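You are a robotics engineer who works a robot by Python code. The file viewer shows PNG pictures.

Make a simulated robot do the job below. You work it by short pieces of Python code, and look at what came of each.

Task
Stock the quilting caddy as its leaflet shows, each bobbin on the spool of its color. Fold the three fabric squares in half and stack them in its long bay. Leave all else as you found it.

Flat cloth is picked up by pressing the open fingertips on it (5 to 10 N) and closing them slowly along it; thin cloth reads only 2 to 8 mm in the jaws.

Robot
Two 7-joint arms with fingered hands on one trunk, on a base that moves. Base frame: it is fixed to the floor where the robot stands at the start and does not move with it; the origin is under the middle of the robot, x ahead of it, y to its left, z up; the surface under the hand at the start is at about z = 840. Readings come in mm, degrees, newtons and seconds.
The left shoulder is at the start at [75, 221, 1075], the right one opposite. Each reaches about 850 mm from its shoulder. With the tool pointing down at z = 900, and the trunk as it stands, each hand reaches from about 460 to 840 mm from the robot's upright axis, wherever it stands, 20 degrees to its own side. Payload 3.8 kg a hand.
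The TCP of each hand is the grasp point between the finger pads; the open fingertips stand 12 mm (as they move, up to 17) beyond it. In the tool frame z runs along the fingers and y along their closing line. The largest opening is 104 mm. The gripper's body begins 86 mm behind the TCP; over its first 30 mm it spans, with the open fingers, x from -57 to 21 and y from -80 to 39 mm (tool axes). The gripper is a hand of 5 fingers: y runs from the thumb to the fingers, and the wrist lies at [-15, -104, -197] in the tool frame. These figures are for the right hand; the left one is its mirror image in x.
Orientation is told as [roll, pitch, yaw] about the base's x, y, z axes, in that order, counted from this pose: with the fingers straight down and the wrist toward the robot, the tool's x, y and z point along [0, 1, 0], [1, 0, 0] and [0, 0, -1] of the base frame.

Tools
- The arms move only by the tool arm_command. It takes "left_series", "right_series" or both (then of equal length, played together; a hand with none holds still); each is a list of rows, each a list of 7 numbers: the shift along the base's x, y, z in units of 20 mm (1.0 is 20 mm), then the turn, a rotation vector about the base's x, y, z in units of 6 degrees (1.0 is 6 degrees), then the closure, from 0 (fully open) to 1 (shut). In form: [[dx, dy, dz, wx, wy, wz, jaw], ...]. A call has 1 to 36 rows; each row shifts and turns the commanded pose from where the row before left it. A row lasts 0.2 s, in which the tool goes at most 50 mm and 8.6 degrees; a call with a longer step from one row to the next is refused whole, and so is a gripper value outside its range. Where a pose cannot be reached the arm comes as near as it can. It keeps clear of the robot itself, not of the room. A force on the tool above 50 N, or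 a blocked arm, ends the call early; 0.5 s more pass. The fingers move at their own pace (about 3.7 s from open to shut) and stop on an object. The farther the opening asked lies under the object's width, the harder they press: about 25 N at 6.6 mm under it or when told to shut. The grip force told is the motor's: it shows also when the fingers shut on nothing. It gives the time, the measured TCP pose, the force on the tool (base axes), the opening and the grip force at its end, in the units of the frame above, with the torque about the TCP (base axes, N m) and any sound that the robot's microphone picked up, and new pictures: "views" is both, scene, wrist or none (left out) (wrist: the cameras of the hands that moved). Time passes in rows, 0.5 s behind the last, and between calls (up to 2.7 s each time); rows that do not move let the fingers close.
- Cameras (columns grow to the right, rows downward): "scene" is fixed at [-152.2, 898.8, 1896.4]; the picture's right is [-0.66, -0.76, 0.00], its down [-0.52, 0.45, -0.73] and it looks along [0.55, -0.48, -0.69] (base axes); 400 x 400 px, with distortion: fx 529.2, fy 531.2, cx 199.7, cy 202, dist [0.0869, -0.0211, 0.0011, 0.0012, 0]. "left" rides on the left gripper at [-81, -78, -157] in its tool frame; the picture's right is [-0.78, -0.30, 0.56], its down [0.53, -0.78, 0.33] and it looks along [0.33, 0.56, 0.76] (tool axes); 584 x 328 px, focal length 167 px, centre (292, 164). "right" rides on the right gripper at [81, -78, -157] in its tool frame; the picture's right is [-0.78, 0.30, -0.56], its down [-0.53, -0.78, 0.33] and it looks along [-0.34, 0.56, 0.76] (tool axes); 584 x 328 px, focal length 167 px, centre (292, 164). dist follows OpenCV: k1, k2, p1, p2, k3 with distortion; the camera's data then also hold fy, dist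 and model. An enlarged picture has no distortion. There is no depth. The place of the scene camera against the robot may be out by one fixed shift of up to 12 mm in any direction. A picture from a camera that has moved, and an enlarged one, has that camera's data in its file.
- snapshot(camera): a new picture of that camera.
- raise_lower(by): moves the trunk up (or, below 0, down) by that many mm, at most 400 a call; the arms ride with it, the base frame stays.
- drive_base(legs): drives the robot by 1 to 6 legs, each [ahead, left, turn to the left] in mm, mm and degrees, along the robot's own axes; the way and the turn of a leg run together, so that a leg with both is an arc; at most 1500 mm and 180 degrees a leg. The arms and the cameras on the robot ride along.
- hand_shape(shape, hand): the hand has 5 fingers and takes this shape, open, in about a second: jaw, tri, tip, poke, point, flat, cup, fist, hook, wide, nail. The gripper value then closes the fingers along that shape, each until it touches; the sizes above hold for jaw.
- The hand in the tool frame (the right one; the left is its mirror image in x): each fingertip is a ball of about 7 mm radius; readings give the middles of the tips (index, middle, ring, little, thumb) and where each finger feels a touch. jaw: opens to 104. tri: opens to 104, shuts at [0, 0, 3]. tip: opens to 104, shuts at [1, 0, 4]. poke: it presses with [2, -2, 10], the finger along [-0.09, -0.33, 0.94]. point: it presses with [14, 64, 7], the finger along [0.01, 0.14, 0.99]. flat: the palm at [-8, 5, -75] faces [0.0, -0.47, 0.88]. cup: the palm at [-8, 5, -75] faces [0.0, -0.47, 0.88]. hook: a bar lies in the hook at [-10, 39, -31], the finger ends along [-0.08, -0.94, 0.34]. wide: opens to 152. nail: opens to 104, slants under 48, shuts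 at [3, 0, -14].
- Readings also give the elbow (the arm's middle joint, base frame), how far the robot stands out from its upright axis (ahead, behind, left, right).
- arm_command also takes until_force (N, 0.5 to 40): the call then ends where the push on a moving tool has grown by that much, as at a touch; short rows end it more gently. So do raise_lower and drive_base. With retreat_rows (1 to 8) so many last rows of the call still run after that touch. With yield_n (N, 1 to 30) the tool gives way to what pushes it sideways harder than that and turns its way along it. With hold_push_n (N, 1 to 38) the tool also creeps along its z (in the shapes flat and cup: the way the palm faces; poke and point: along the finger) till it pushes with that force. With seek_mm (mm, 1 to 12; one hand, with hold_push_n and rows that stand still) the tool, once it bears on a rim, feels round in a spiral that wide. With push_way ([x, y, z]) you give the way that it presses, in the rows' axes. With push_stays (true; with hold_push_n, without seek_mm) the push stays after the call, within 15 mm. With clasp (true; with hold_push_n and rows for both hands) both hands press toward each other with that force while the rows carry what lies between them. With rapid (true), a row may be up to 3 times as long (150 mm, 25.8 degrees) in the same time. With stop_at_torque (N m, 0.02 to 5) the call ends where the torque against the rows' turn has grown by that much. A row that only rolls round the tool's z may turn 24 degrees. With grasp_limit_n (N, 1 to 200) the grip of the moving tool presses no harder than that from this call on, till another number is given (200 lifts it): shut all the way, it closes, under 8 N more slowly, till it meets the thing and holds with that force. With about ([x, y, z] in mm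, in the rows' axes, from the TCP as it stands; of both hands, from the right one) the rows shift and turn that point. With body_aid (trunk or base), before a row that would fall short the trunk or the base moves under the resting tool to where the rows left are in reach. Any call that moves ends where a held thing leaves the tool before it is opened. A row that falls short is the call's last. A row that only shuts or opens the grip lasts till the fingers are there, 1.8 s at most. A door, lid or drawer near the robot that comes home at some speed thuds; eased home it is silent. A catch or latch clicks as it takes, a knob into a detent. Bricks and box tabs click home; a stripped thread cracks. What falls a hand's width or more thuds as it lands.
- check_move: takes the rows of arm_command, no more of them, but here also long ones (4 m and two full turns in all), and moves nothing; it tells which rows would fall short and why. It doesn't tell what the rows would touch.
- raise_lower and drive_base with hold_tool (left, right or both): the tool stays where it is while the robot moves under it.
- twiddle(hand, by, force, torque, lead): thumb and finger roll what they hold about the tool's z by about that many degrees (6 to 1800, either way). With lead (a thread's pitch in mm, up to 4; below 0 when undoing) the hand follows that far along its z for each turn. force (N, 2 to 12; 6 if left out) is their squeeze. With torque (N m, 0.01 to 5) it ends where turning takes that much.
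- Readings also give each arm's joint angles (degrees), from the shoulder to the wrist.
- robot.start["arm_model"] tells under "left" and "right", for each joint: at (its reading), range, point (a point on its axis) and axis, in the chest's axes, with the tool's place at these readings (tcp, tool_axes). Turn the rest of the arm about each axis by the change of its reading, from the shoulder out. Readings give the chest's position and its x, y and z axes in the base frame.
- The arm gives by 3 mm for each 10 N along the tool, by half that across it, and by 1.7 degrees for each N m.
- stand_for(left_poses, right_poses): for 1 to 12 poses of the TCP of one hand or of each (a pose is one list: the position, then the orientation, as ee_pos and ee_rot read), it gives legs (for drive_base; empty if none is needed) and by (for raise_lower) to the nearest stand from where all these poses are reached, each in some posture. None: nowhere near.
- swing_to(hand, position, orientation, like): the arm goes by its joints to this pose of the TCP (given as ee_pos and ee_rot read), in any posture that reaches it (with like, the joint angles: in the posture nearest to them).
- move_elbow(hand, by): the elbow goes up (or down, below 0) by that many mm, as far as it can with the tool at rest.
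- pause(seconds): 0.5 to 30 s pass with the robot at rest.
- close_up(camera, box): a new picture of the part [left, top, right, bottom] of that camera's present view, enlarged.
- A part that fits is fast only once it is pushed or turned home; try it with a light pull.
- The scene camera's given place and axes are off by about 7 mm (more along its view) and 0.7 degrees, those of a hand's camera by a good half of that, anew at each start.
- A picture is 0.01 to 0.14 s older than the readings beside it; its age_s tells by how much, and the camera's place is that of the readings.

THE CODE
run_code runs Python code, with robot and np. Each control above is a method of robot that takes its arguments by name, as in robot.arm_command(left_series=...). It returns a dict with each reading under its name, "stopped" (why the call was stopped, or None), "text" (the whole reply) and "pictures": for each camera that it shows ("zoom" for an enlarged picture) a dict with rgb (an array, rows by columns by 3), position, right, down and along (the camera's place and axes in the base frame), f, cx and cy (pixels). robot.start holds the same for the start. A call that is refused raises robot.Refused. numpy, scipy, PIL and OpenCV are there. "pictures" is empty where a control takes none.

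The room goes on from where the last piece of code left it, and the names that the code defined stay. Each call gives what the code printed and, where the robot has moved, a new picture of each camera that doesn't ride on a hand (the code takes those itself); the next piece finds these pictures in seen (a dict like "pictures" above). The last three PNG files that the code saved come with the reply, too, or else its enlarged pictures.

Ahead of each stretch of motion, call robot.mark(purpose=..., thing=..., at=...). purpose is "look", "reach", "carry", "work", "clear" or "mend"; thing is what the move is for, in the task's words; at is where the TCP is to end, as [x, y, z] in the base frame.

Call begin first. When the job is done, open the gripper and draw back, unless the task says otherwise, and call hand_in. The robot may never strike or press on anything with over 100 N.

Request:
begin()

```text
The code runs in /workdir/runs/start0.
time_s: 0.0
left_ee_pos: [432.9, 420.6, 989.6]
left_ee_rot: [-0.1, -0.3, 0.1]
left_ft_force: [0.0, 0.0, 0.0]
left_moment: [0.0, 0.0, 0.0]
left_opening: 103.8
left_grip_force: 0.0
left_shape: jaw
left_fingertips: [[-6.0, 57.7, 3.4], [11.3, 59.5, 3.8], [27.4, 60.2, 0.3], [43.5, 56.3, -19.1], [-0.4, -59.3, 1.4]]
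left_joint angles: [8.9, 64.8, 40.6, 122.9, 72.3, -97.0, 15.3]
left_elbow: [89.2, 492.9, 966.1]
right_ee_pos: [490.8, -97.6, 1043.2]
right_ee_rot: [-0.2, -0.1, -0.5]
right_ft_force: [0.0, 0.0, 0.0]
right_moment: [0.0, 0.0, 0.0]
right_opening: 103.8
right_grip_force: 0.0
right_shape: jaw
right_fingertips: [[6.5, 57.8, 2.9], [-11.4, 58.6, 3.5], [-27.8, 58.7, 0.1], [-43.3, 57.3, -18.7], [-0.8, -59.2, 2.5]]
right_joint angles: [116.7, 45.3, -74.6, 118.5, -105.4, 96.7, -109.6]
right_elbow: [292.0, -409.1, 1135.0]
trunk travel left (down, up): [-161.0, 296.0]
robot x, y, heading: [3.5, -0.3, 0.1]
stands out: [560.0, 320.0, 560.0, 470.0]
chest position: [36.2, 0.0, 1083.3]
chest axes: [[0.9739, -0.0001, -0.2271], [0.0001, 1.0, -0.0001], [0.2271, 0.0001, 0.9739]]
at 0 s; pictures: scene
```

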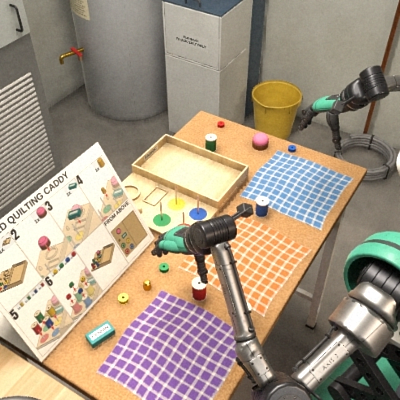

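```python
from PIL import Image
print(robot.start.keys())
def save(p,name,scale=1):
    im=Image.fromarray(np.asarray(p['rgb']).astype(np.uint8))
    if scale!=1: im=im.resize((int(im.width*scale),int(im.height*scale)),Image.LANCZOS)
    im.save(name)
r=robot.close_up(camera='scene',box=[0,130,170,370])
print(r['text'])
p=r['pictures']['zoom']; print({k:(v if k!='rgb' else v.shape) for k,v in p.items()})
save(p,'a.png')
r=robot.snapshot(camera='left'); save(r['pictures']['left'],'l.png',2)
r=robot.snapshot(camera='right'); save(r['pictures']['right'],'r.png',2)
```

```text
dict_keys(['stopped', 'text', 'time_s', 'left_ee_pos', 'left_ee_rot', 'left_ft_force', 'left_moment', 'left_opening', 'left_grip_force', 'left_shape', 'left_fingertips', 'left_joint angles', 'left_elbow', 'right_ee_pos', 'right_ee_rot', 'right_ft_force', 'right_moment', 'right_opening', 'right_grip_force', 'right_shape', 'right_fingertips', 'right_joint angles', 'right_elbow', 'trunk travel left (down, up)', 'robot x, y, heading', 'stands out', 'chest position', 'chest axes', 'pictures', 'arm_model'])
1.68 times; it has an f, cx and cy of its own
{'position': array([-152.2,  898.8, 1896.4]), 'right': array([-0.6558, -0.755 ,  0.    ]), 'down': array([-0.5179,  0.4499, -0.7276]), 'along': array([ 0.5493, -0.4771, -0.686 ]), 'f': 891.4, 'cx': 337.3, 'cy': 120.5, 'age_s': 0.025, 'rgb': (400, 400, 3)}
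at 0 s; pictures: a.png, l.png, r.png
```

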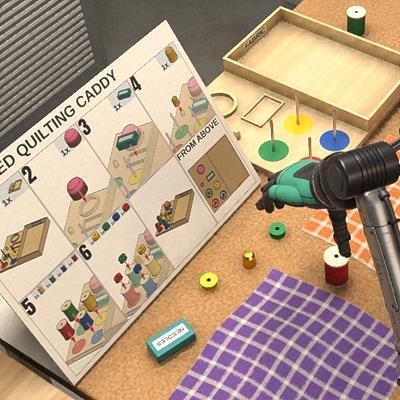

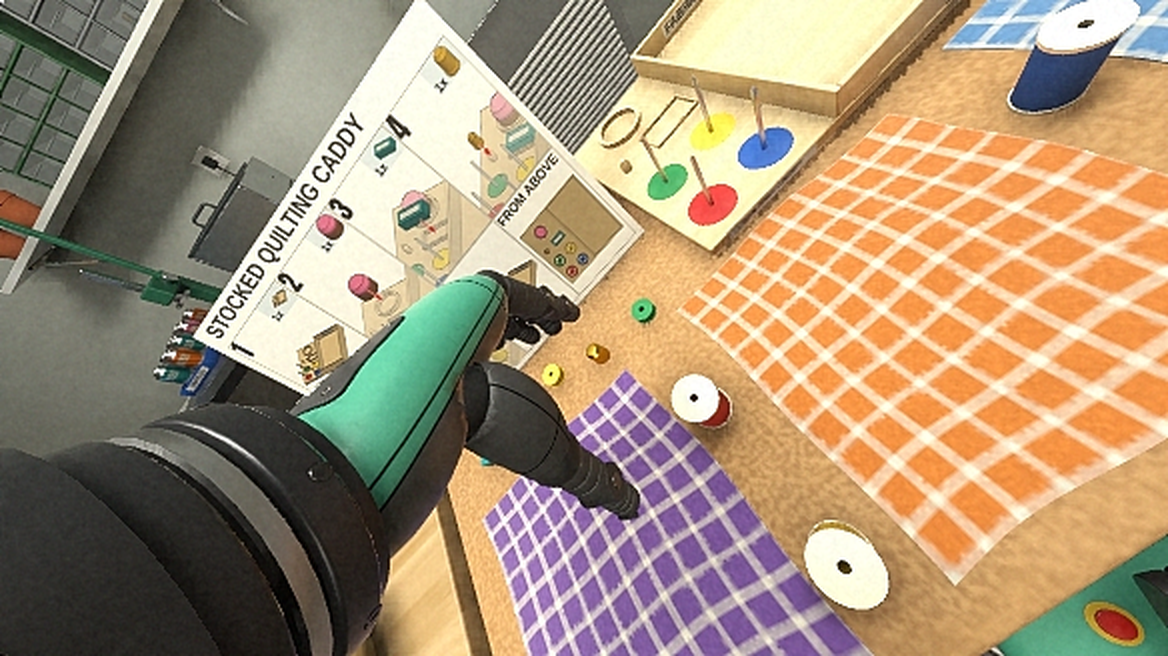

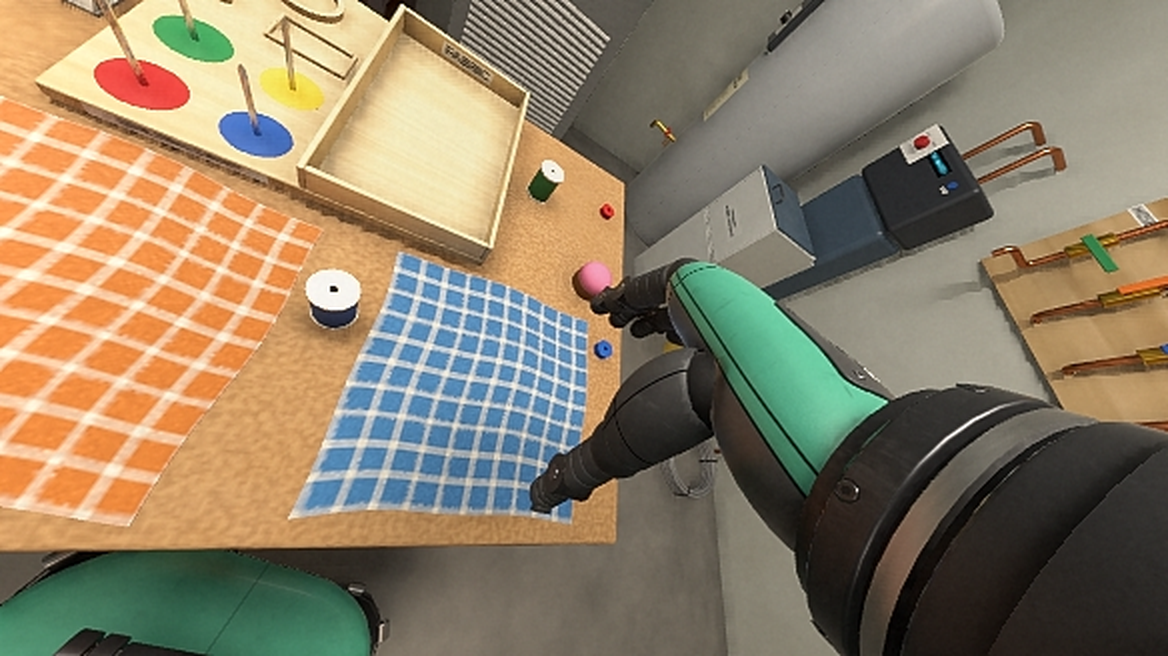

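```python
def zoom(cam,box,name=None,scale=2):
    r=robot.close_up(camera=cam,box=box)
    p=r['pictures']['zoom']
    if name: save(p,name,scale)
    return p
p=zoom('scene',[0,200,80,280],'a.png')
p=zoom('scene',[55,145,135,225],'b.png')
p=zoom('scene',[0,265,90,355],'c.png')
```

```text
at 0 s; pictures: a.png, b.png, c.png
```

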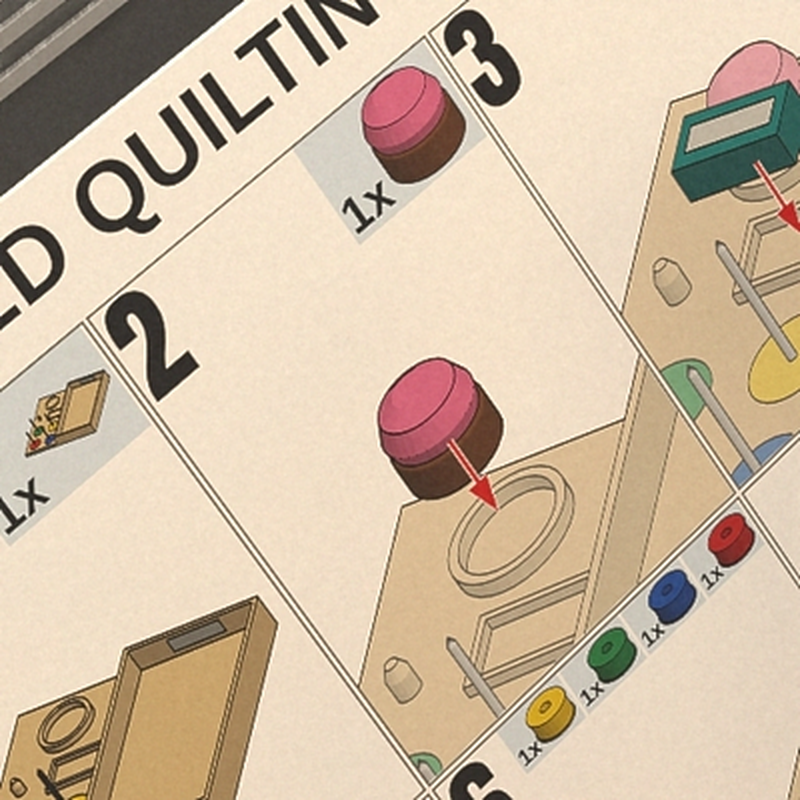

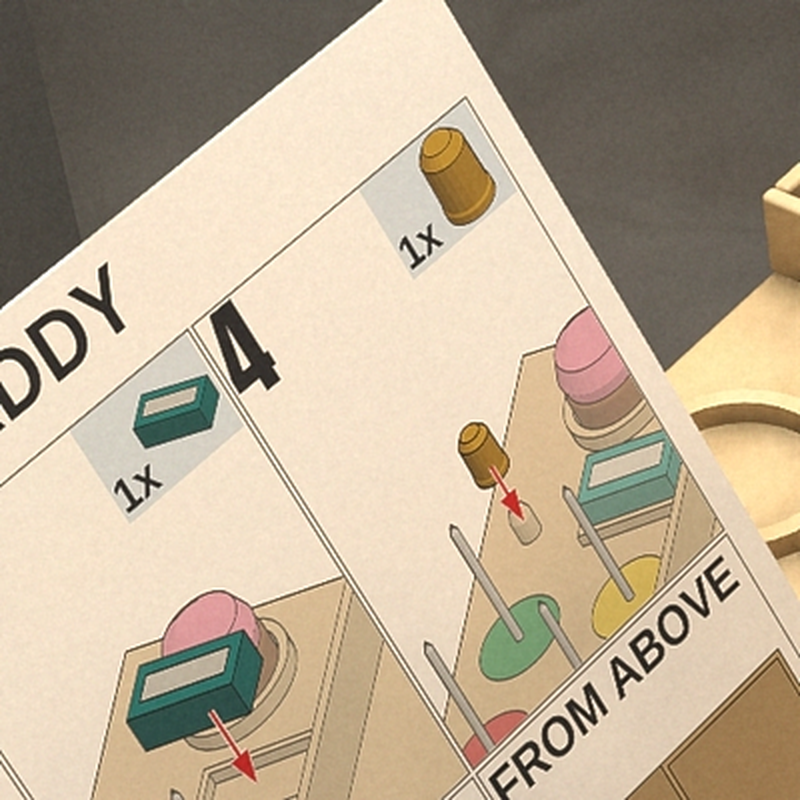

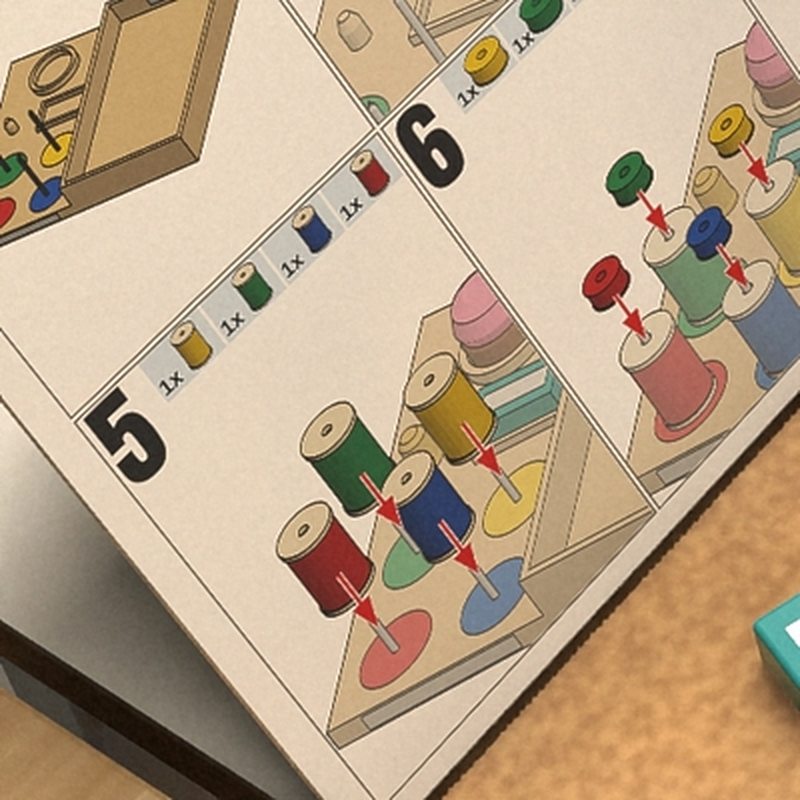

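```python
p=zoom('scene',[75,195,155,275],'a.png')
p=zoom('left',[235,70,335,150],'b.png')
p=zoom('left',[95,0,325,200],'c.png')
print(p['rgb'].shape)
```

```text
(328, 584, 3)
at 0 s; pictures: a.png, b.png, c.png
```

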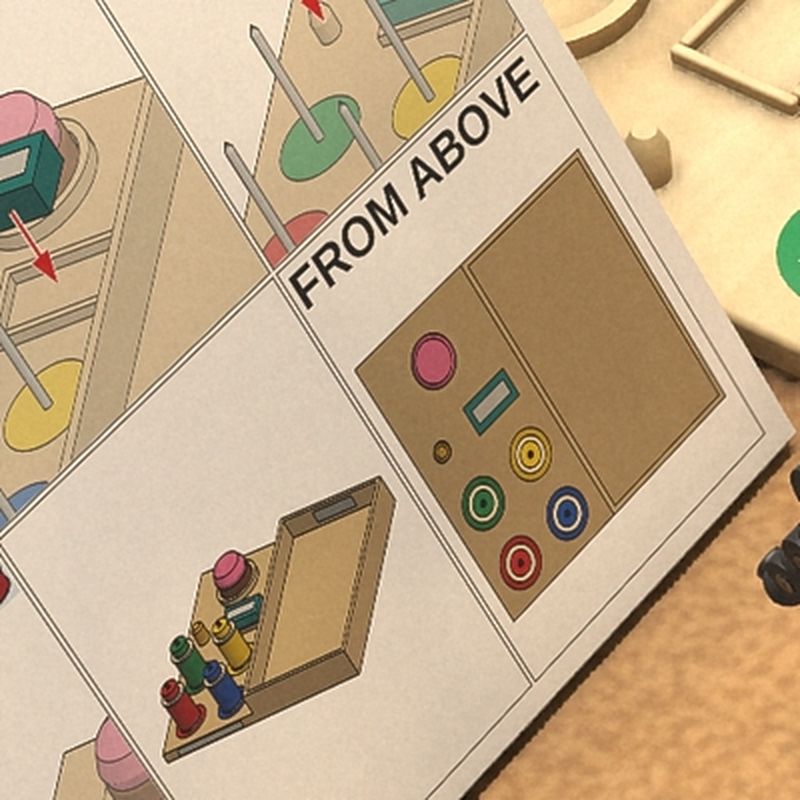

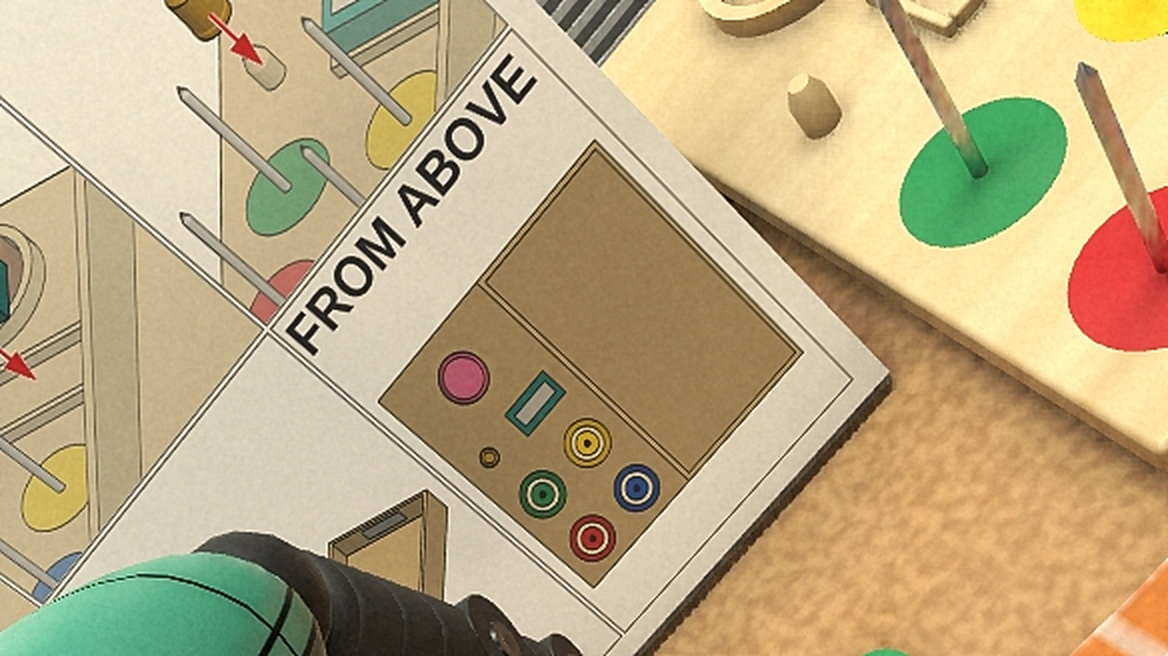

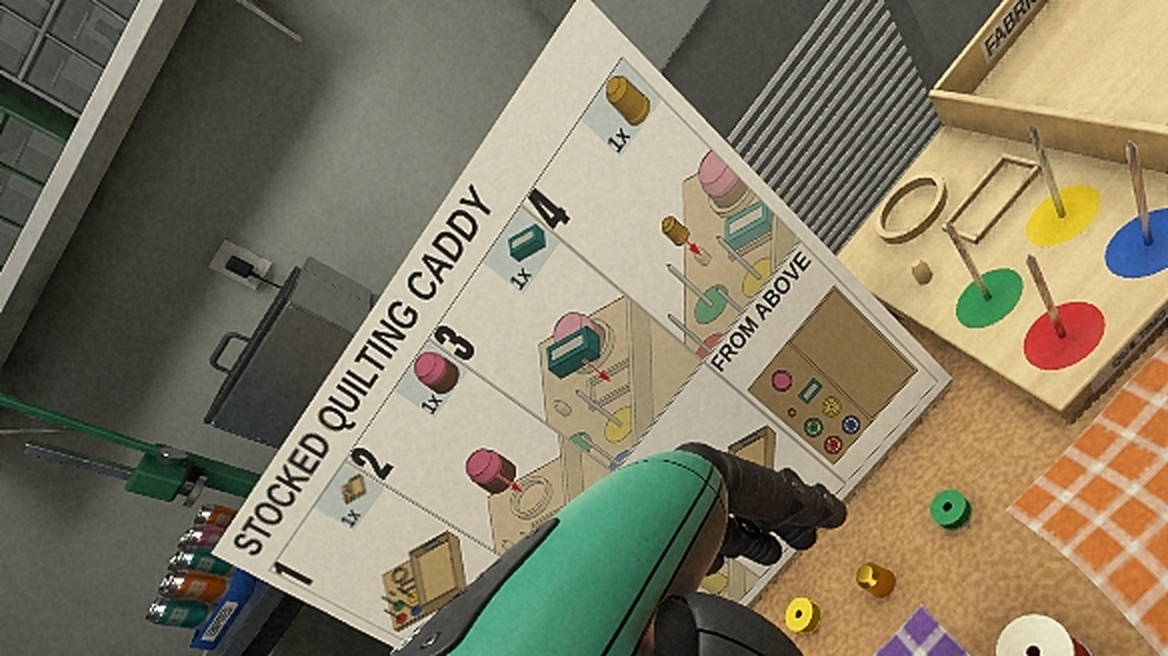

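```python
import cv2
def ray(p,u,v):
    d=np.array(p['along'])+np.array(p['right'])*(u-p['cx'])/p['f']+np.array(p['down'])*(v-p['cy'])/p['f']
    return np.array(p['position'],float),d/np.linalg.norm(d)
def onz(p,u,v,z):
    o,d=ray(p,u,v); return o+d*(z-o[2])/d[2]
def proj(p,X):
    X=np.asarray(X,float)-np.array(p['position'])
    M=np.array([p['right'],p['down'],p['along']]).T
    c=X@np.linalg.inv(M).T
    return np.stack([p['cx']+p['f']*c[...,0]/c[...,2],p['cy']+p['f']*c[...,1]/c[...,2]],-1)
def tri(rays):
    A=np.zeros((3,3));b=np.zeros(3)
    for o,d in rays:
        P=np.eye(3)-np.outer(d,d);A+=P;b+=P@o
    X=np.linalg.solve(A,b)
    return X,[float(np.linalg.norm(np.cross(X-o,d))) for o,d in rays]
def tiles(cam,box,n):
    out=[]
    l,t,r_,b=box
    nx,ny=n
    for i in range(nx):
        for j in range(ny):
            w=(r_-l)/nx;h=(b-t)/ny
            out.append(zoom(cam,[int(l+i*w),int(t+j*h),int(l+(i+1)*w),int(t+(j+1)*h)]))
    return out
def ortho(ps,xr,yr,z,res=1.0):
    # picture: up = +x, left = +y
    xs=np.arange(xr[1],xr[0],-res); ys=np.arange(yr[1],yr[0],-res)
    Y,X=np.meshgrid(ys,xs)
    P=np.stack([X,Y,np.full_like(X,z)],-1)
    out=np.zeros(X.shape+(3,),np.uint8); best=np.full(X.shape,-1e9)
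    for p in ps:
        uv=proj(p,P).astype(np.float32)
        H,W=p['rgb'].shape[:2]
        m=np.minimum(np.minimum(uv[...,0],W-1-uv[...,0]),np.minimum(uv[...,1],H-1-uv[...,1]))
        front=((P-np.array(p['position']))@np.array(p['along']))>0
        im=cv2.remap(np.asarray(p['rgb']).astype(np.uint8),uv[...,0],uv[...,1],cv2.INTER_LINEAR)
        sel=(m>best)&(m>-1.5)&front
        out[sel]=im[sel];best[sel]=m[sel]
    return out
def grid(im,xr,yr,res,step=50):
    im=im.copy()
    for x in range(int(np.ceil(xr[0]/step))*step,int(xr[1])+1,step):
        v=int(round((xr[1]-x)/res)); cv2.line(im,(0,v),(12,v),(255,255,255),1); cv2.putText(im,str(x),(14,v+4),cv2.FONT_HERSHEY_SIMPLEX,0.4,(255,255,255),1)
        for y in range(int(np.ceil(yr[0]/step))*step,int(yr[1])+1,step):
            u=int(round((yr[1]-y)/res)); cv2.drawMarker(im,(u,v),(0,0,0),cv2.MARKER_CROSS,5,1)
    for y in range(int(np.ceil(yr[0]/step))*step,int(yr[1])+1,step):
        u=int(round((yr[1]-y)/res)); cv2.putText(im,str(y),(u-12,12),cv2.FONT_HERSHEY_SIMPLEX,0.4,(255,255,255),1)
    return im
S0=tiles('scene',[0,100,400,400],(5,4))
xr=(200,900);yr=(-350,900)
Image.fromarray(grid(ortho(S0,xr,yr,840),xr,yr,1.0)).save('a.png')
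p=zoom('scene',[120,120,260,260],'b.png',2.5)
p=zoom('scene',[190,100,310,220],'c.png',2.5)
```

```text
at 0 s; pictures: a.png, b.png, c.png
```

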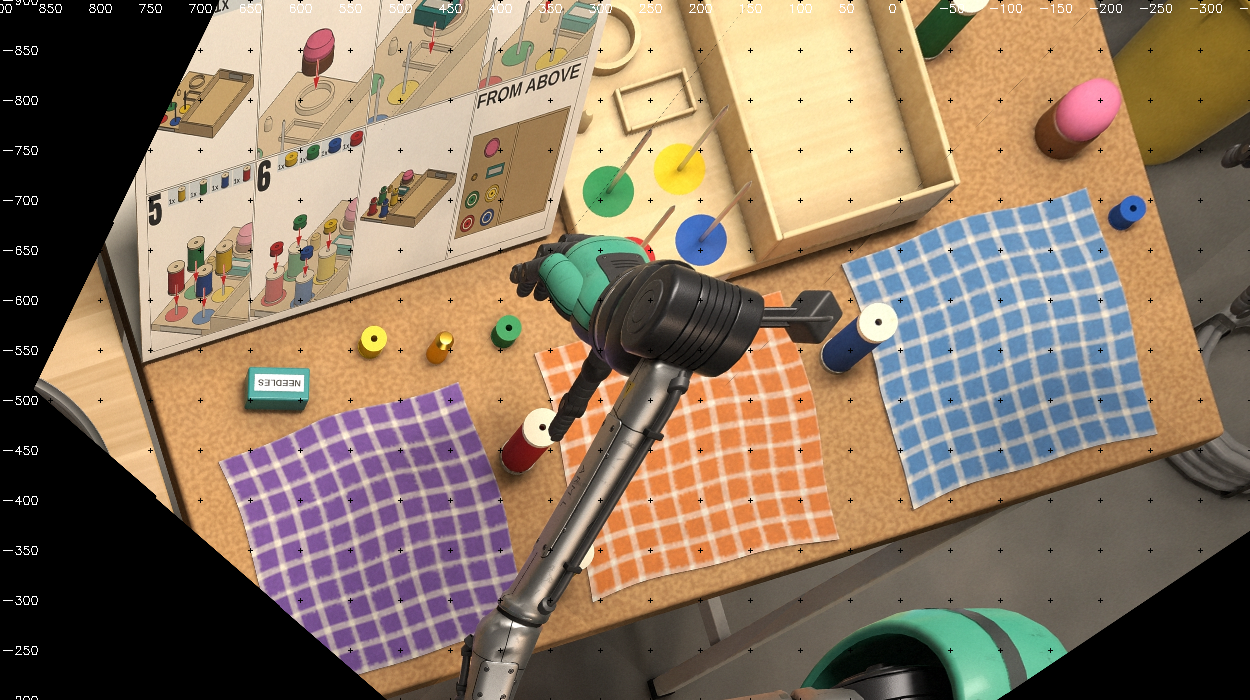

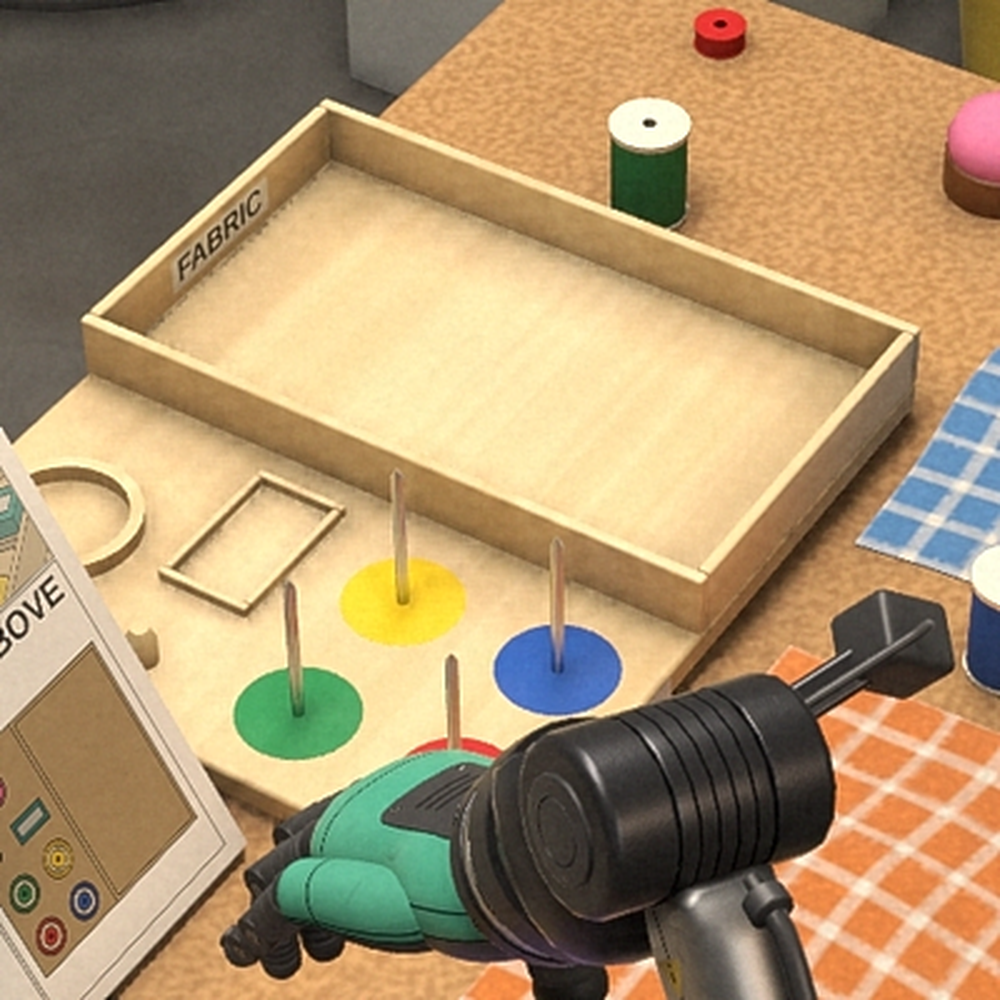

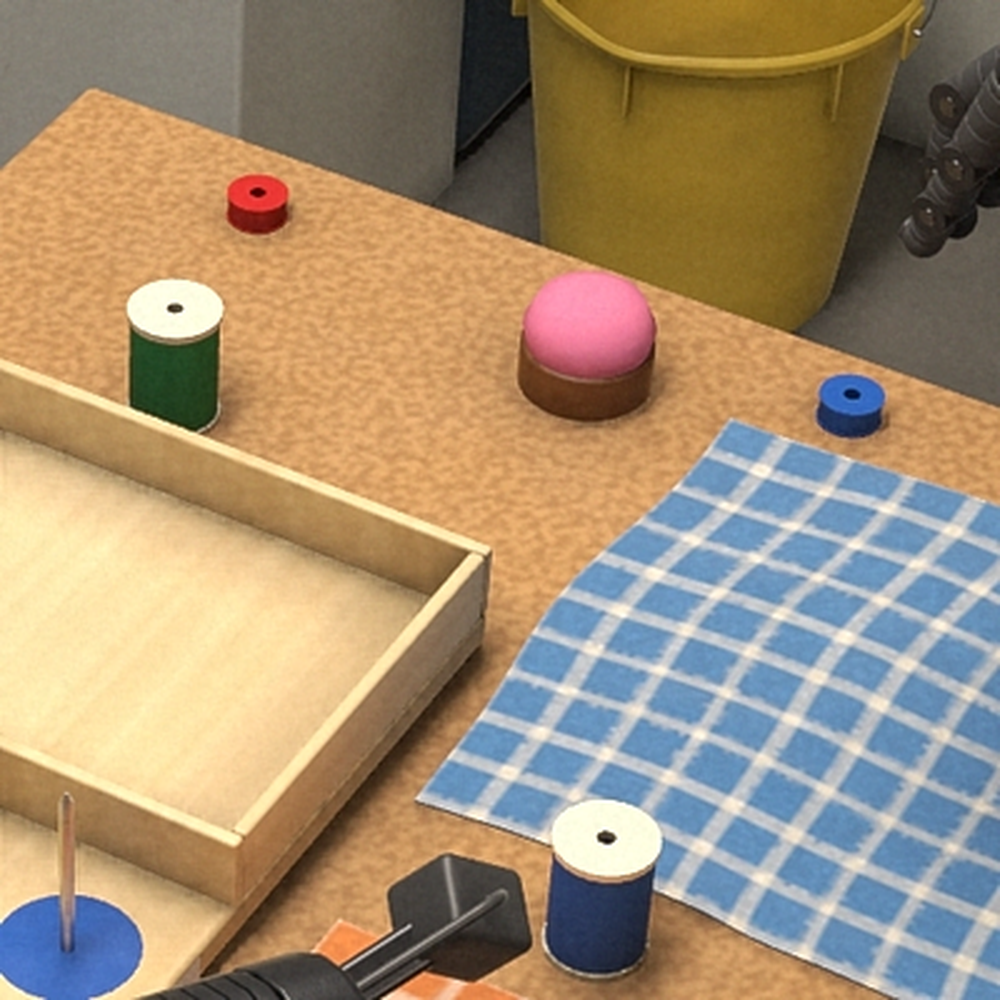

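```python
L0=tiles('left',[200,0,584,328],(3,4))
R0=tiles('right',[0,0,340,328],(3,4))
xr=(150,1050);yr=(-350,800)
Image.fromarray(grid(ortho(L0,xr,yr,840),xr,yr,1.0)).save('a.png')
Image.fromarray(grid(ortho(R0,xr,yr,840),xr,yr,1.0)).save('b.png')
S0=tiles('scene',[0,90,400,400],(6,5))
Image.fromarray(grid(ortho(S0,xr,yr,840),xr,yr,1.0)).save('c.png')
import pprint
pprint.pprint(robot.start['arm_model'])
print(L0[0]['position'],R0[0]['position'])
```

```text
{'left': {'at': [8.93, 64.78, 40.65, 122.91, 72.35, -97.01, 15.28],
          'axis': [[0.0, -1.0, -0.0001],
                   [0.9878, 0.0, 0.1555],
                   [-0.0663, -0.9047, 0.4209],
                   [0.7502, -0.3233, -0.5768],
                   [-0.5163, 0.2586, -0.8165],
                   [-0.1661, -0.9655, -0.2007],
                   [-0.7709, 0.0002, 0.637]],
          'point': [[39.7, 152.0, 0.2],
                    [39.7, 221.0, 0.2],
                    [45.5, 300.3, -36.7],
                    [78.5, 493.4, -102.0],
                    [144.9, 493.2, -15.5],
                    [260.0, 435.5, 166.6],
                    [302.4, 435.5, 131.6]],
          'range': [[-66.0, 170.0],
                    [-23.0, 147.0],
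                    [-147.0, 147.0],
                    [2.0, 144.0],
                    [-164.0, 164.0],
                    [-115.0, 115.0],
                    [-172.0, 172.0]],
          'slides': [False, False, False, False, False, False, False],
          'tcp': [407.4, 420.4, -0.9],
          'tool_axes': [[-0.0018, 1.0, -0.0025],
                        [0.9726, 0.0024, 0.2323],
                        [0.2323, -0.002, -0.9726]]},
 'right': {'at': [116.72, 45.28, -74.58, 118.47, -105.36, 96.69, -109.58],
           'axis': [[0.0, -1.0, -0.0001],
                    [0.4499, 0.0001, -0.8931],
                    [0.6284, -0.7106, 0.3165],
                    [-0.6025, -0.1872, 0.7759],
                    [0.1329, 0.935, 0.3288],
                    [-0.5993, 0.3401, -0.7247],
                    [0.7685, -0.0088, -0.6398]],
           'point': [[39.7, -152.2, 0.2],
                     [39.7, -221.2, 0.2],
                     [94.7, -283.4, 27.9],
                     [237.7, -408.6, 108.8],
                     [275.0, -319.4, 159.2],
                     [304.6, -110.9, 232.5],
                     [346.9, -111.4, 197.4]],
           'range': [[-66.0, 170.0],
                     [-23.0, 147.0],
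                     [-147.0, 147.0],
                     [2.0, 144.0],
                     [-164.0, 164.0],
                     [-115.0, 115.0],
                     [-172.0, 172.0]],
           'slides': [False, False, False, False, False, False, False],
           'tcp': [451.6, -97.6, 64.4],
           'tool_axes': [[0.0101, 0.9999, -0.0016],
                         [0.9734, -0.0095, 0.2288],
                         [0.2288, -0.0039, -0.9735]]}}
[ 353.9  339.2 1146.5] [ 412.8  -14.6 1199.6]
at 0 s; pictures: a.png, b.png, c.png
```

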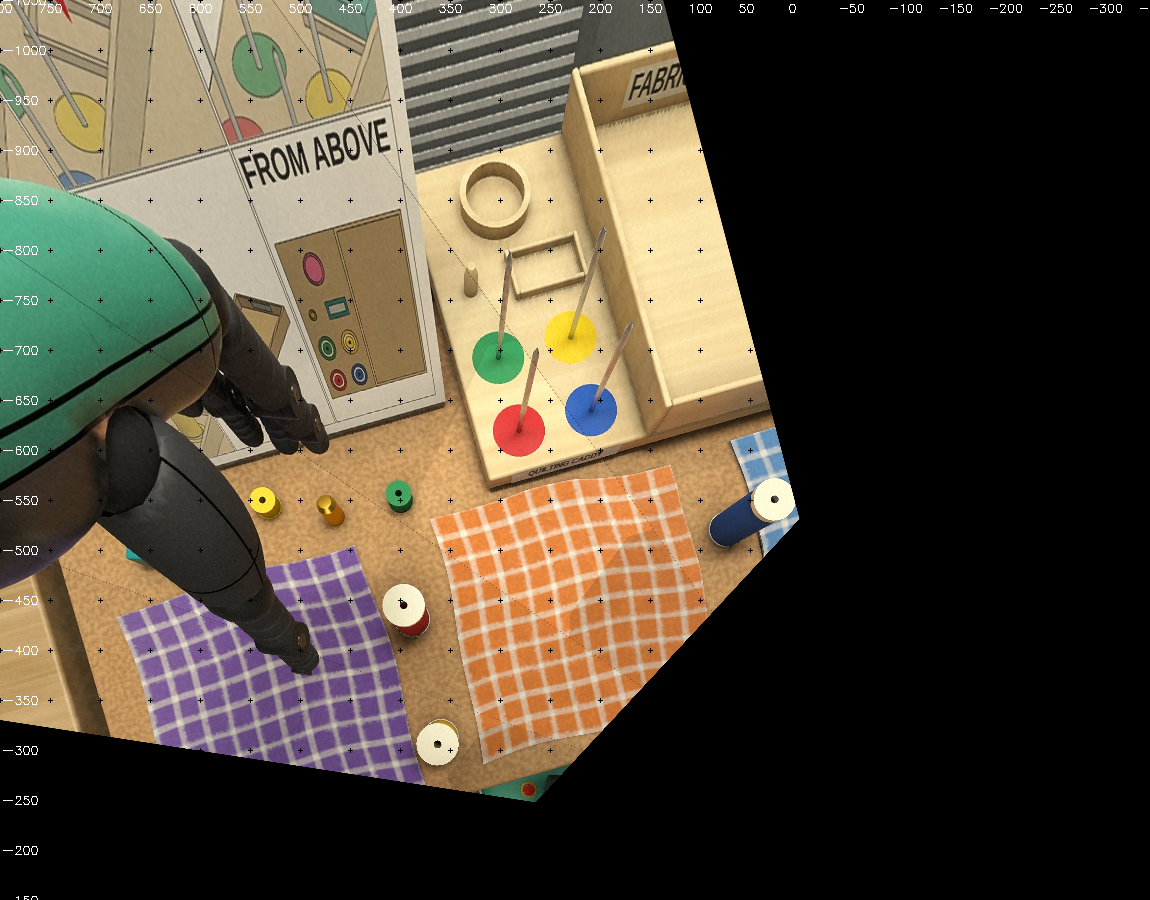

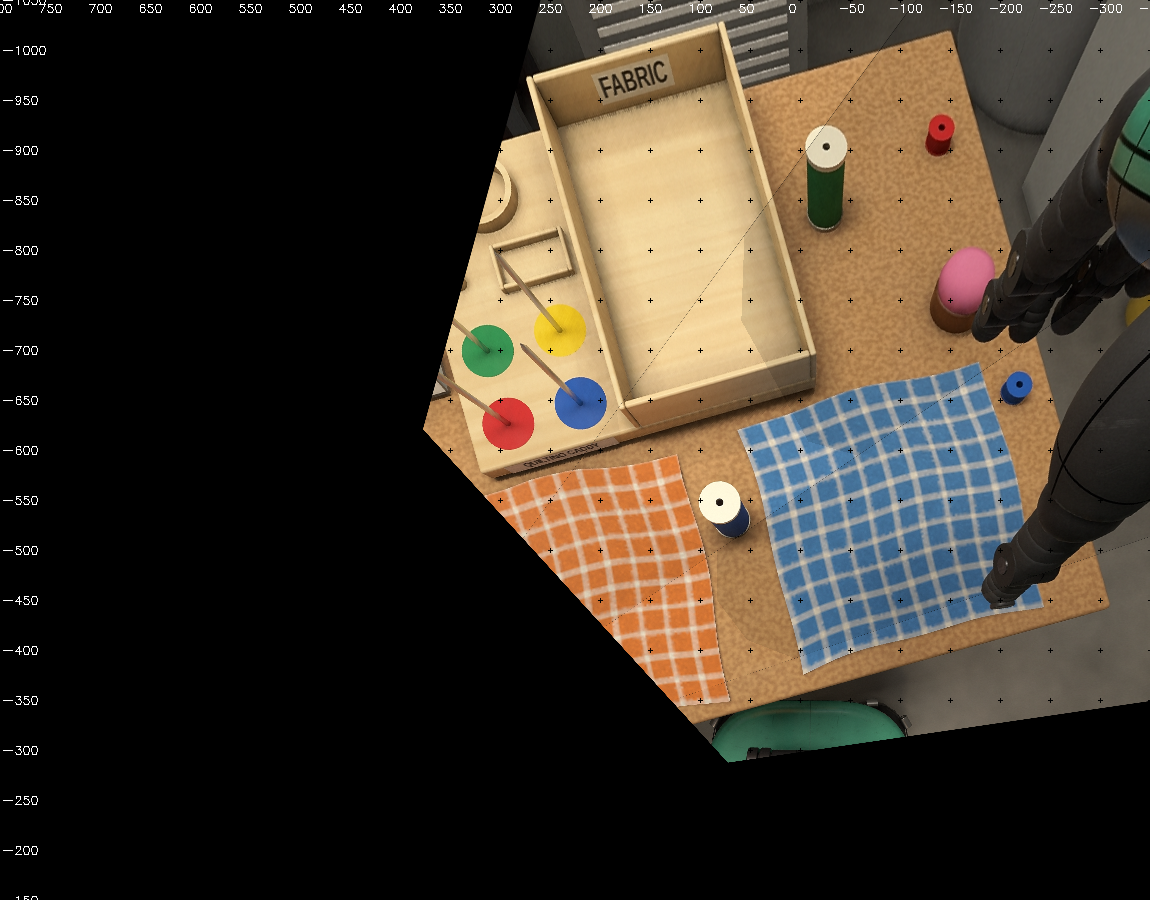

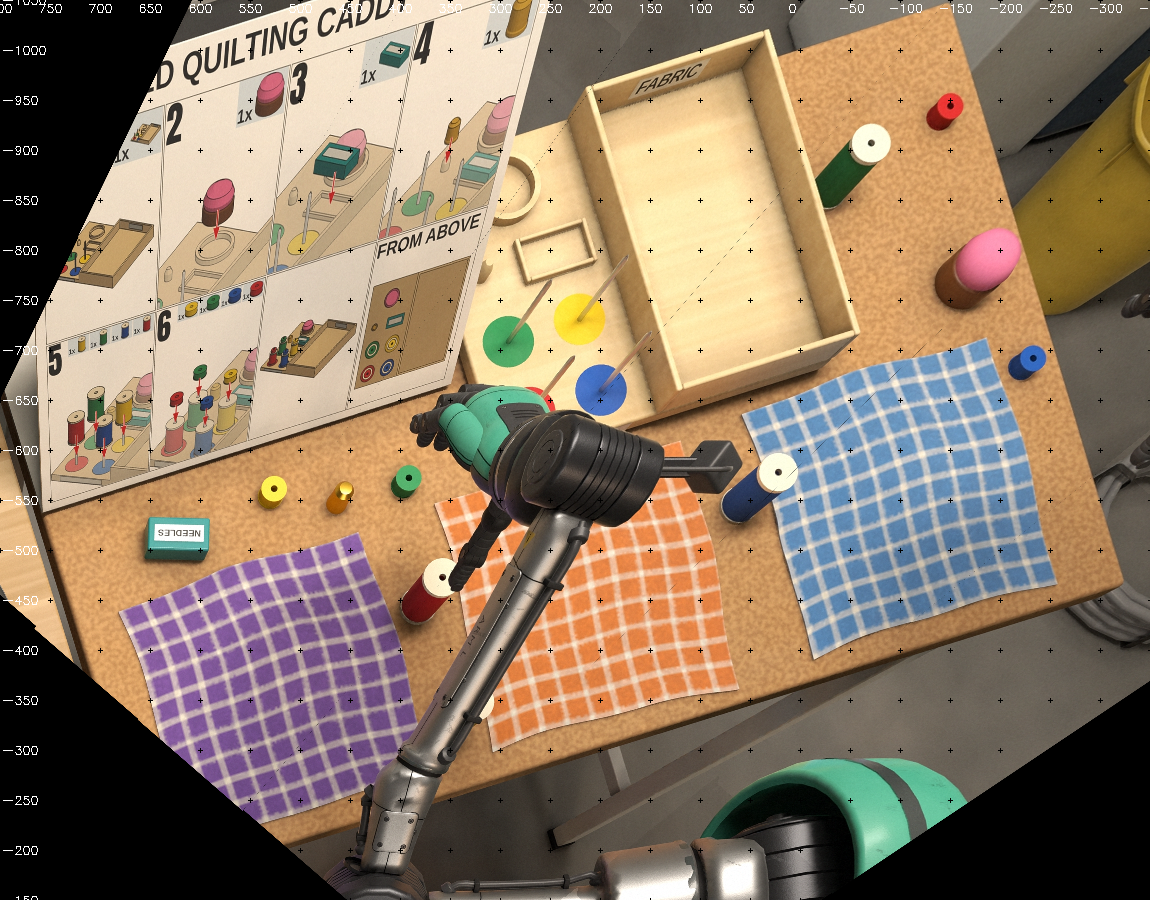

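```python
def camnow(cam):
    return robot.snapshot(camera=cam)['pictures'][cam]
def look(cam,X,mag=6,base=None):
    b=base or camnow(cam)
    uv=proj(b,X)
    if cam=='scene':
        x=(uv[0]-b['cx'])/b['f'];y=(uv[1]-b['cy'])/b['f'];r2=x*x+y*y;k=1+0.0869*r2-0.0211*r2*r2
        uv=np.array([b['cx']+b['f']*x*k,b['cy']+b['f']*y*k])
    H,W=b['rgb'].shape[:2]
    w=W/mag;h=H/mag
    l=min(max(uv[0]-w/2,0),W-w);t=min(max(uv[1]-h/2,0),H-h)
    return zoom(cam,[int(round(l)),int(round(t)),int(round(l))+int(round(w)),int(round(t))+int(round(h))])
cl,cr,cs=camnow('left'),camnow('right'),camnow('scene')
print({k:v for k,v in cl.items() if k!='rgb'})
A_l=look('left',[665,255,880],4,cl); save(A_l,'a.png',2)
A_r=look('right',[665,255,880],2.6,cr); save(A_r,'b.png',2)
A_s=look('scene',[690,255,880],5,cs); save(A_s,'c.png',2)
for p in (A_l,A_r,A_s): print({k:v for k,v in p.items() if k!='rgb'})
```

```text
{'position': array([ 353.9,  339.2, 1146.5]), 'right': array([-0.2911, -0.7772, -0.5579]), 'down': array([-0.7763,  0.5327, -0.3369]), 'along': array([ 0.559 ,  0.335 , -0.7584]), 'f': 166.9, 'cx': 292.0, 'cy': 164.0, 'age_s': 0.032}
{'position': array([ 353.9,  339.2, 1146.5]), 'right': array([-0.2911, -0.7772, -0.5579]), 'down': array([-0.7763,  0.5327, -0.3369]), 'along': array([ 0.559 ,  0.335 , -0.7584]), 'f': 667.6, 'cx': 56.0, 'cy': 540.0, 'age_s': 0.032}
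{'position': array([ 412.8,  -14.6, 1199.6]), 'right': array([ 0.2879, -0.7775,  0.5592]), 'down': array([-0.7813, -0.5283, -0.3324]), 'along': array([ 0.5538, -0.3412, -0.7595]), 'f': 433.2, 'cx': 757.9, 'cy': 425.7, 'age_s': 0.027}
{'position': array([-152.2,  898.8, 1896.4]), 'right': array([-0.6558, -0.755 ,  0.    ]), 'down': array([-0.5179,  0.4499, -0.7276]), 'along': array([ 0.5493, -0.4771, -0.686 ]), 'f': 2647.2, 'cx': 318.3, 'cy': 175.2, 'age_s': 0.025}
at 0 s; pictures: a.png, b.png, c.png
```

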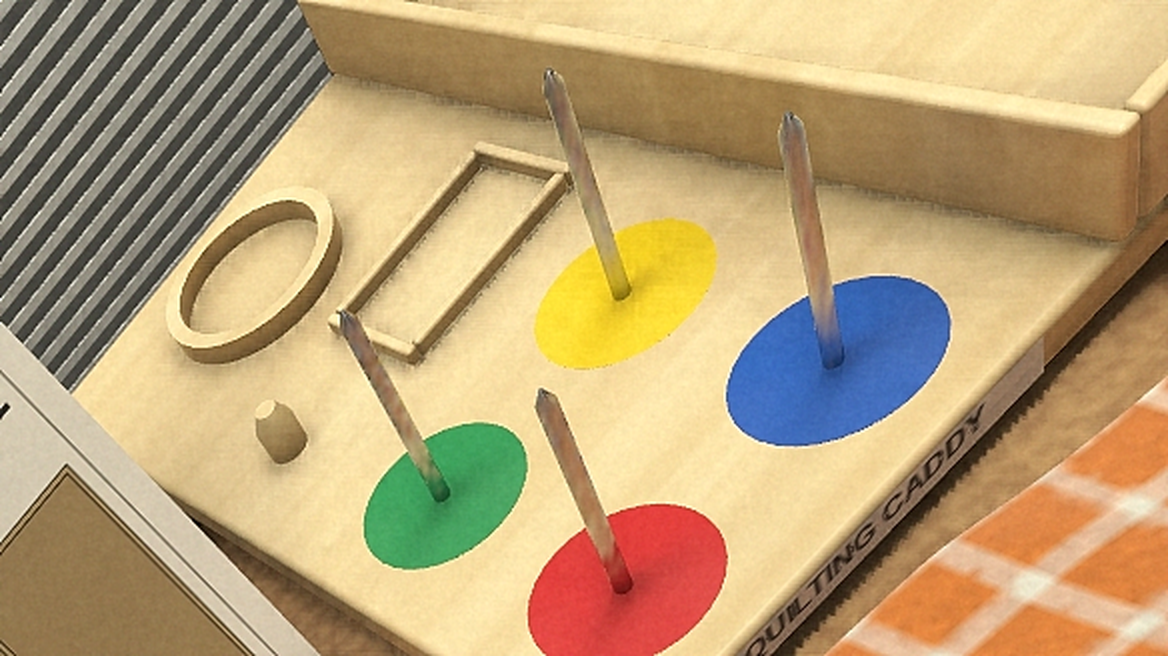

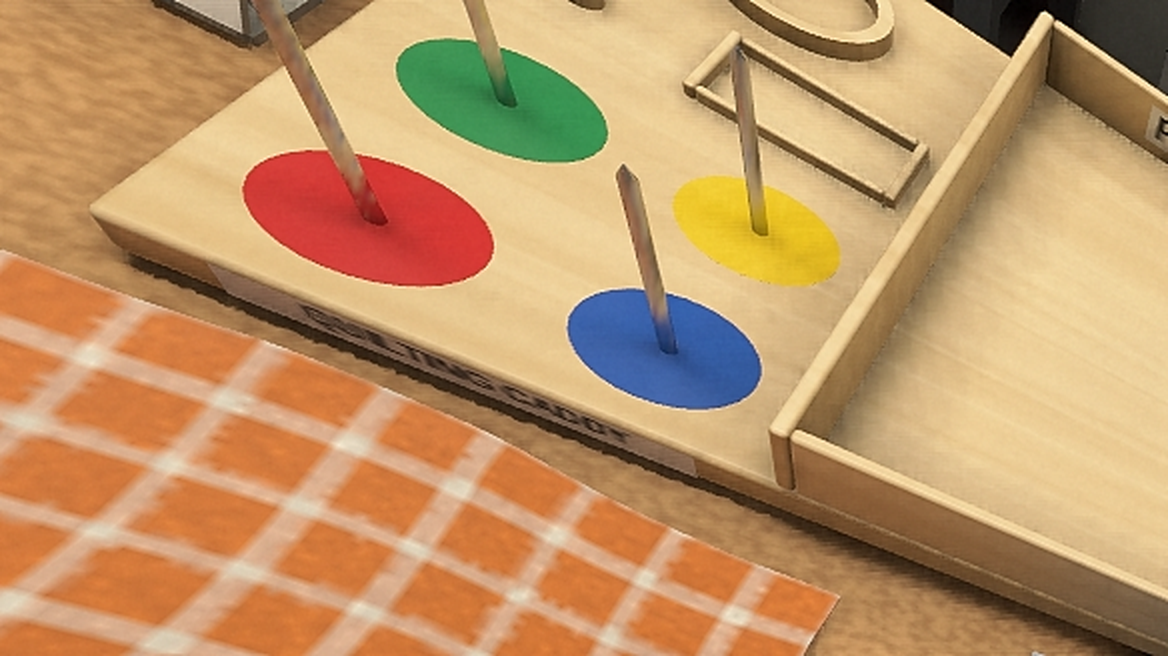

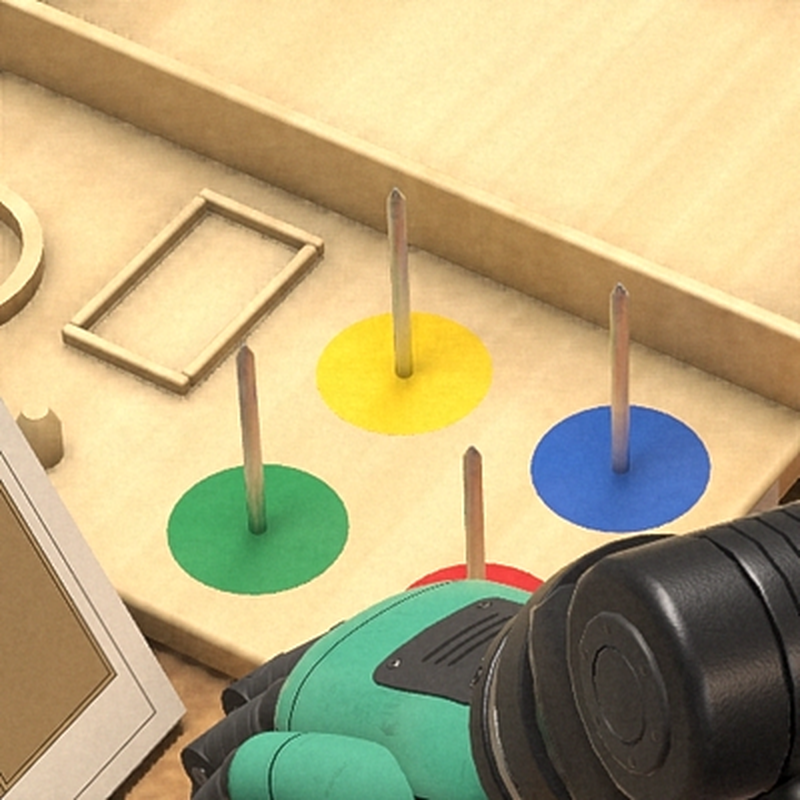

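```python
def ortho(ps,xr,yr,z,res=1.0):
    xs=np.arange(xr[1],xr[0],-res); ys=np.arange(yr[1],yr[0],-res)
    Y,X=np.meshgrid(ys,xs)
    P=np.stack([X,Y,np.full_like(X,z)],-1).astype(float)
    out=np.zeros(X.shape+(3,),np.uint8); best=np.full(X.shape,-1e9)
    for p in ps:
        uv=(proj(p,P)-0.5).astype(np.float32)
        H,W=p['rgb'].shape[:2]
        m=np.minimum(np.minimum(uv[...,0],W-1-uv[...,0]),np.minimum(uv[...,1],H-1-uv[...,1]))
        front=((P-np.array(p['position']))@np.array(p['along']))>0
        im=cv2.remap(np.asarray(p['rgb']).astype(np.uint8),uv[...,0],uv[...,1],cv2.INTER_CUBIC,borderMode=cv2.BORDER_REPLICATE)
        sel=(m>best)&(m>-1.5)&front
        out[sel]=im[sel];best[sel]=m[sel]
    return out
np.set_printoptions(precision=1,suppress=True)
pts={
'tipY':((550,69),(738,48),(396,187)),
'tipB':((789,113),(623,164),(620,283)),
'tipG':((341,311),None,(246,345)),
'tipR':((542,388),None,(473,446)),
'baseY':((622,292),(759,230),(404,372)),
'baseB':((833,359),(668,347),(621,467)),
'baseG':((441,494),(507,102),(258,527)),
'baseR':((623,585),(375,217),None),
'peg':((266,409),None,(35,412)),
'fr_farR':((478,145),(921,143),(206,190)),
'fr_nearR':((570,172),(891,197),(324,243)),
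'fr_nearL':((414,349),(685,84),(186,383)),
'fr_farL':((331,318),(736,33),(64,331)),
}
for k,v in pts.items():
    rs=[ray(p,a[0]/2,a[1]/2) if a else None for p,a in zip((A_l,A_r,A_s),v)]
    s=k
    for n,(i,j) in dict(LR=(0,1),LS=(0,2),RS=(1,2)).items():
        if rs[i] and rs[j]:
            X,e=tri([rs[i],rs[j]]); s+=f' {n} {X} e{e[0]*2:.1f}'
    print(s)
B1=look('scene',[530,520,850],5,cs); save(B1,'a.png',2)
B2=look('left',[500,440,850],4,cl); save(B2,'b.png',2)
B3=look('right',[780,-120,860],4,cr); save(B3,'c.png',2)
```

```text
tipY LR [708.1 231.5 919.1] e6.6 LS [737.5 218.4 900. ] e9.2 RS [713.7 232.2 924.3] e8.8
tipB LR [636.9 211.9 919.7] e7.8 LS [673.4 190.2 889.7] e10.6 RS [642.1 211.9 926.2] e8.7
tipG LS [701.2 298.3 912.3] e10.8
tipR LS [631.2 275.9 910. ] e12.7
baseY LR [708.6 232.4 848.3] e6.8 LS [731.8 221.5 831.1] e12.6 RS [713.1 232.2 854.7] e8.5
baseB LR [637.7 212.5 848.4] e7.5 LS [658.1 200.2 831.5] e15.3 RS [642.  211.4 856.6] e8.6
baseG LR [689.9 303.4 847. ] e6.1 LS [697.4 299.6 844.4] e13.3 RS [692.4 301.4 854.4] e7.3
baseR LR [618.3 283.1 847.7] e7.7
peg LS [764.8 326.7 858.9] e10.5
fr_farR LR [802.1 230.3 854.4] e6.5 LS [829.2 219.6 837.2] e10.3 RS [807.5 230.8 859.5] e8.7
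fr_nearR LR [764.4 218.5 851.7] e8.1 LS [789.1 206.5 834.4] e11.9 RS [768.1 218.1 858.8] e7.4
fr_nearL LR [743.4 284.  853.6] e6.7 LS [760.5 278.1 842.5] e11.1 RS [747.7 284.1 858.8] e7.0
fr_farL LR [786.1 296.3 852.4] e6.3 LS [801.3 291.5 843.2] e9.9 RS [789.8 296.4 857.3] e6.0
at 0 s; pictures: a.png, b.png, c.png
```

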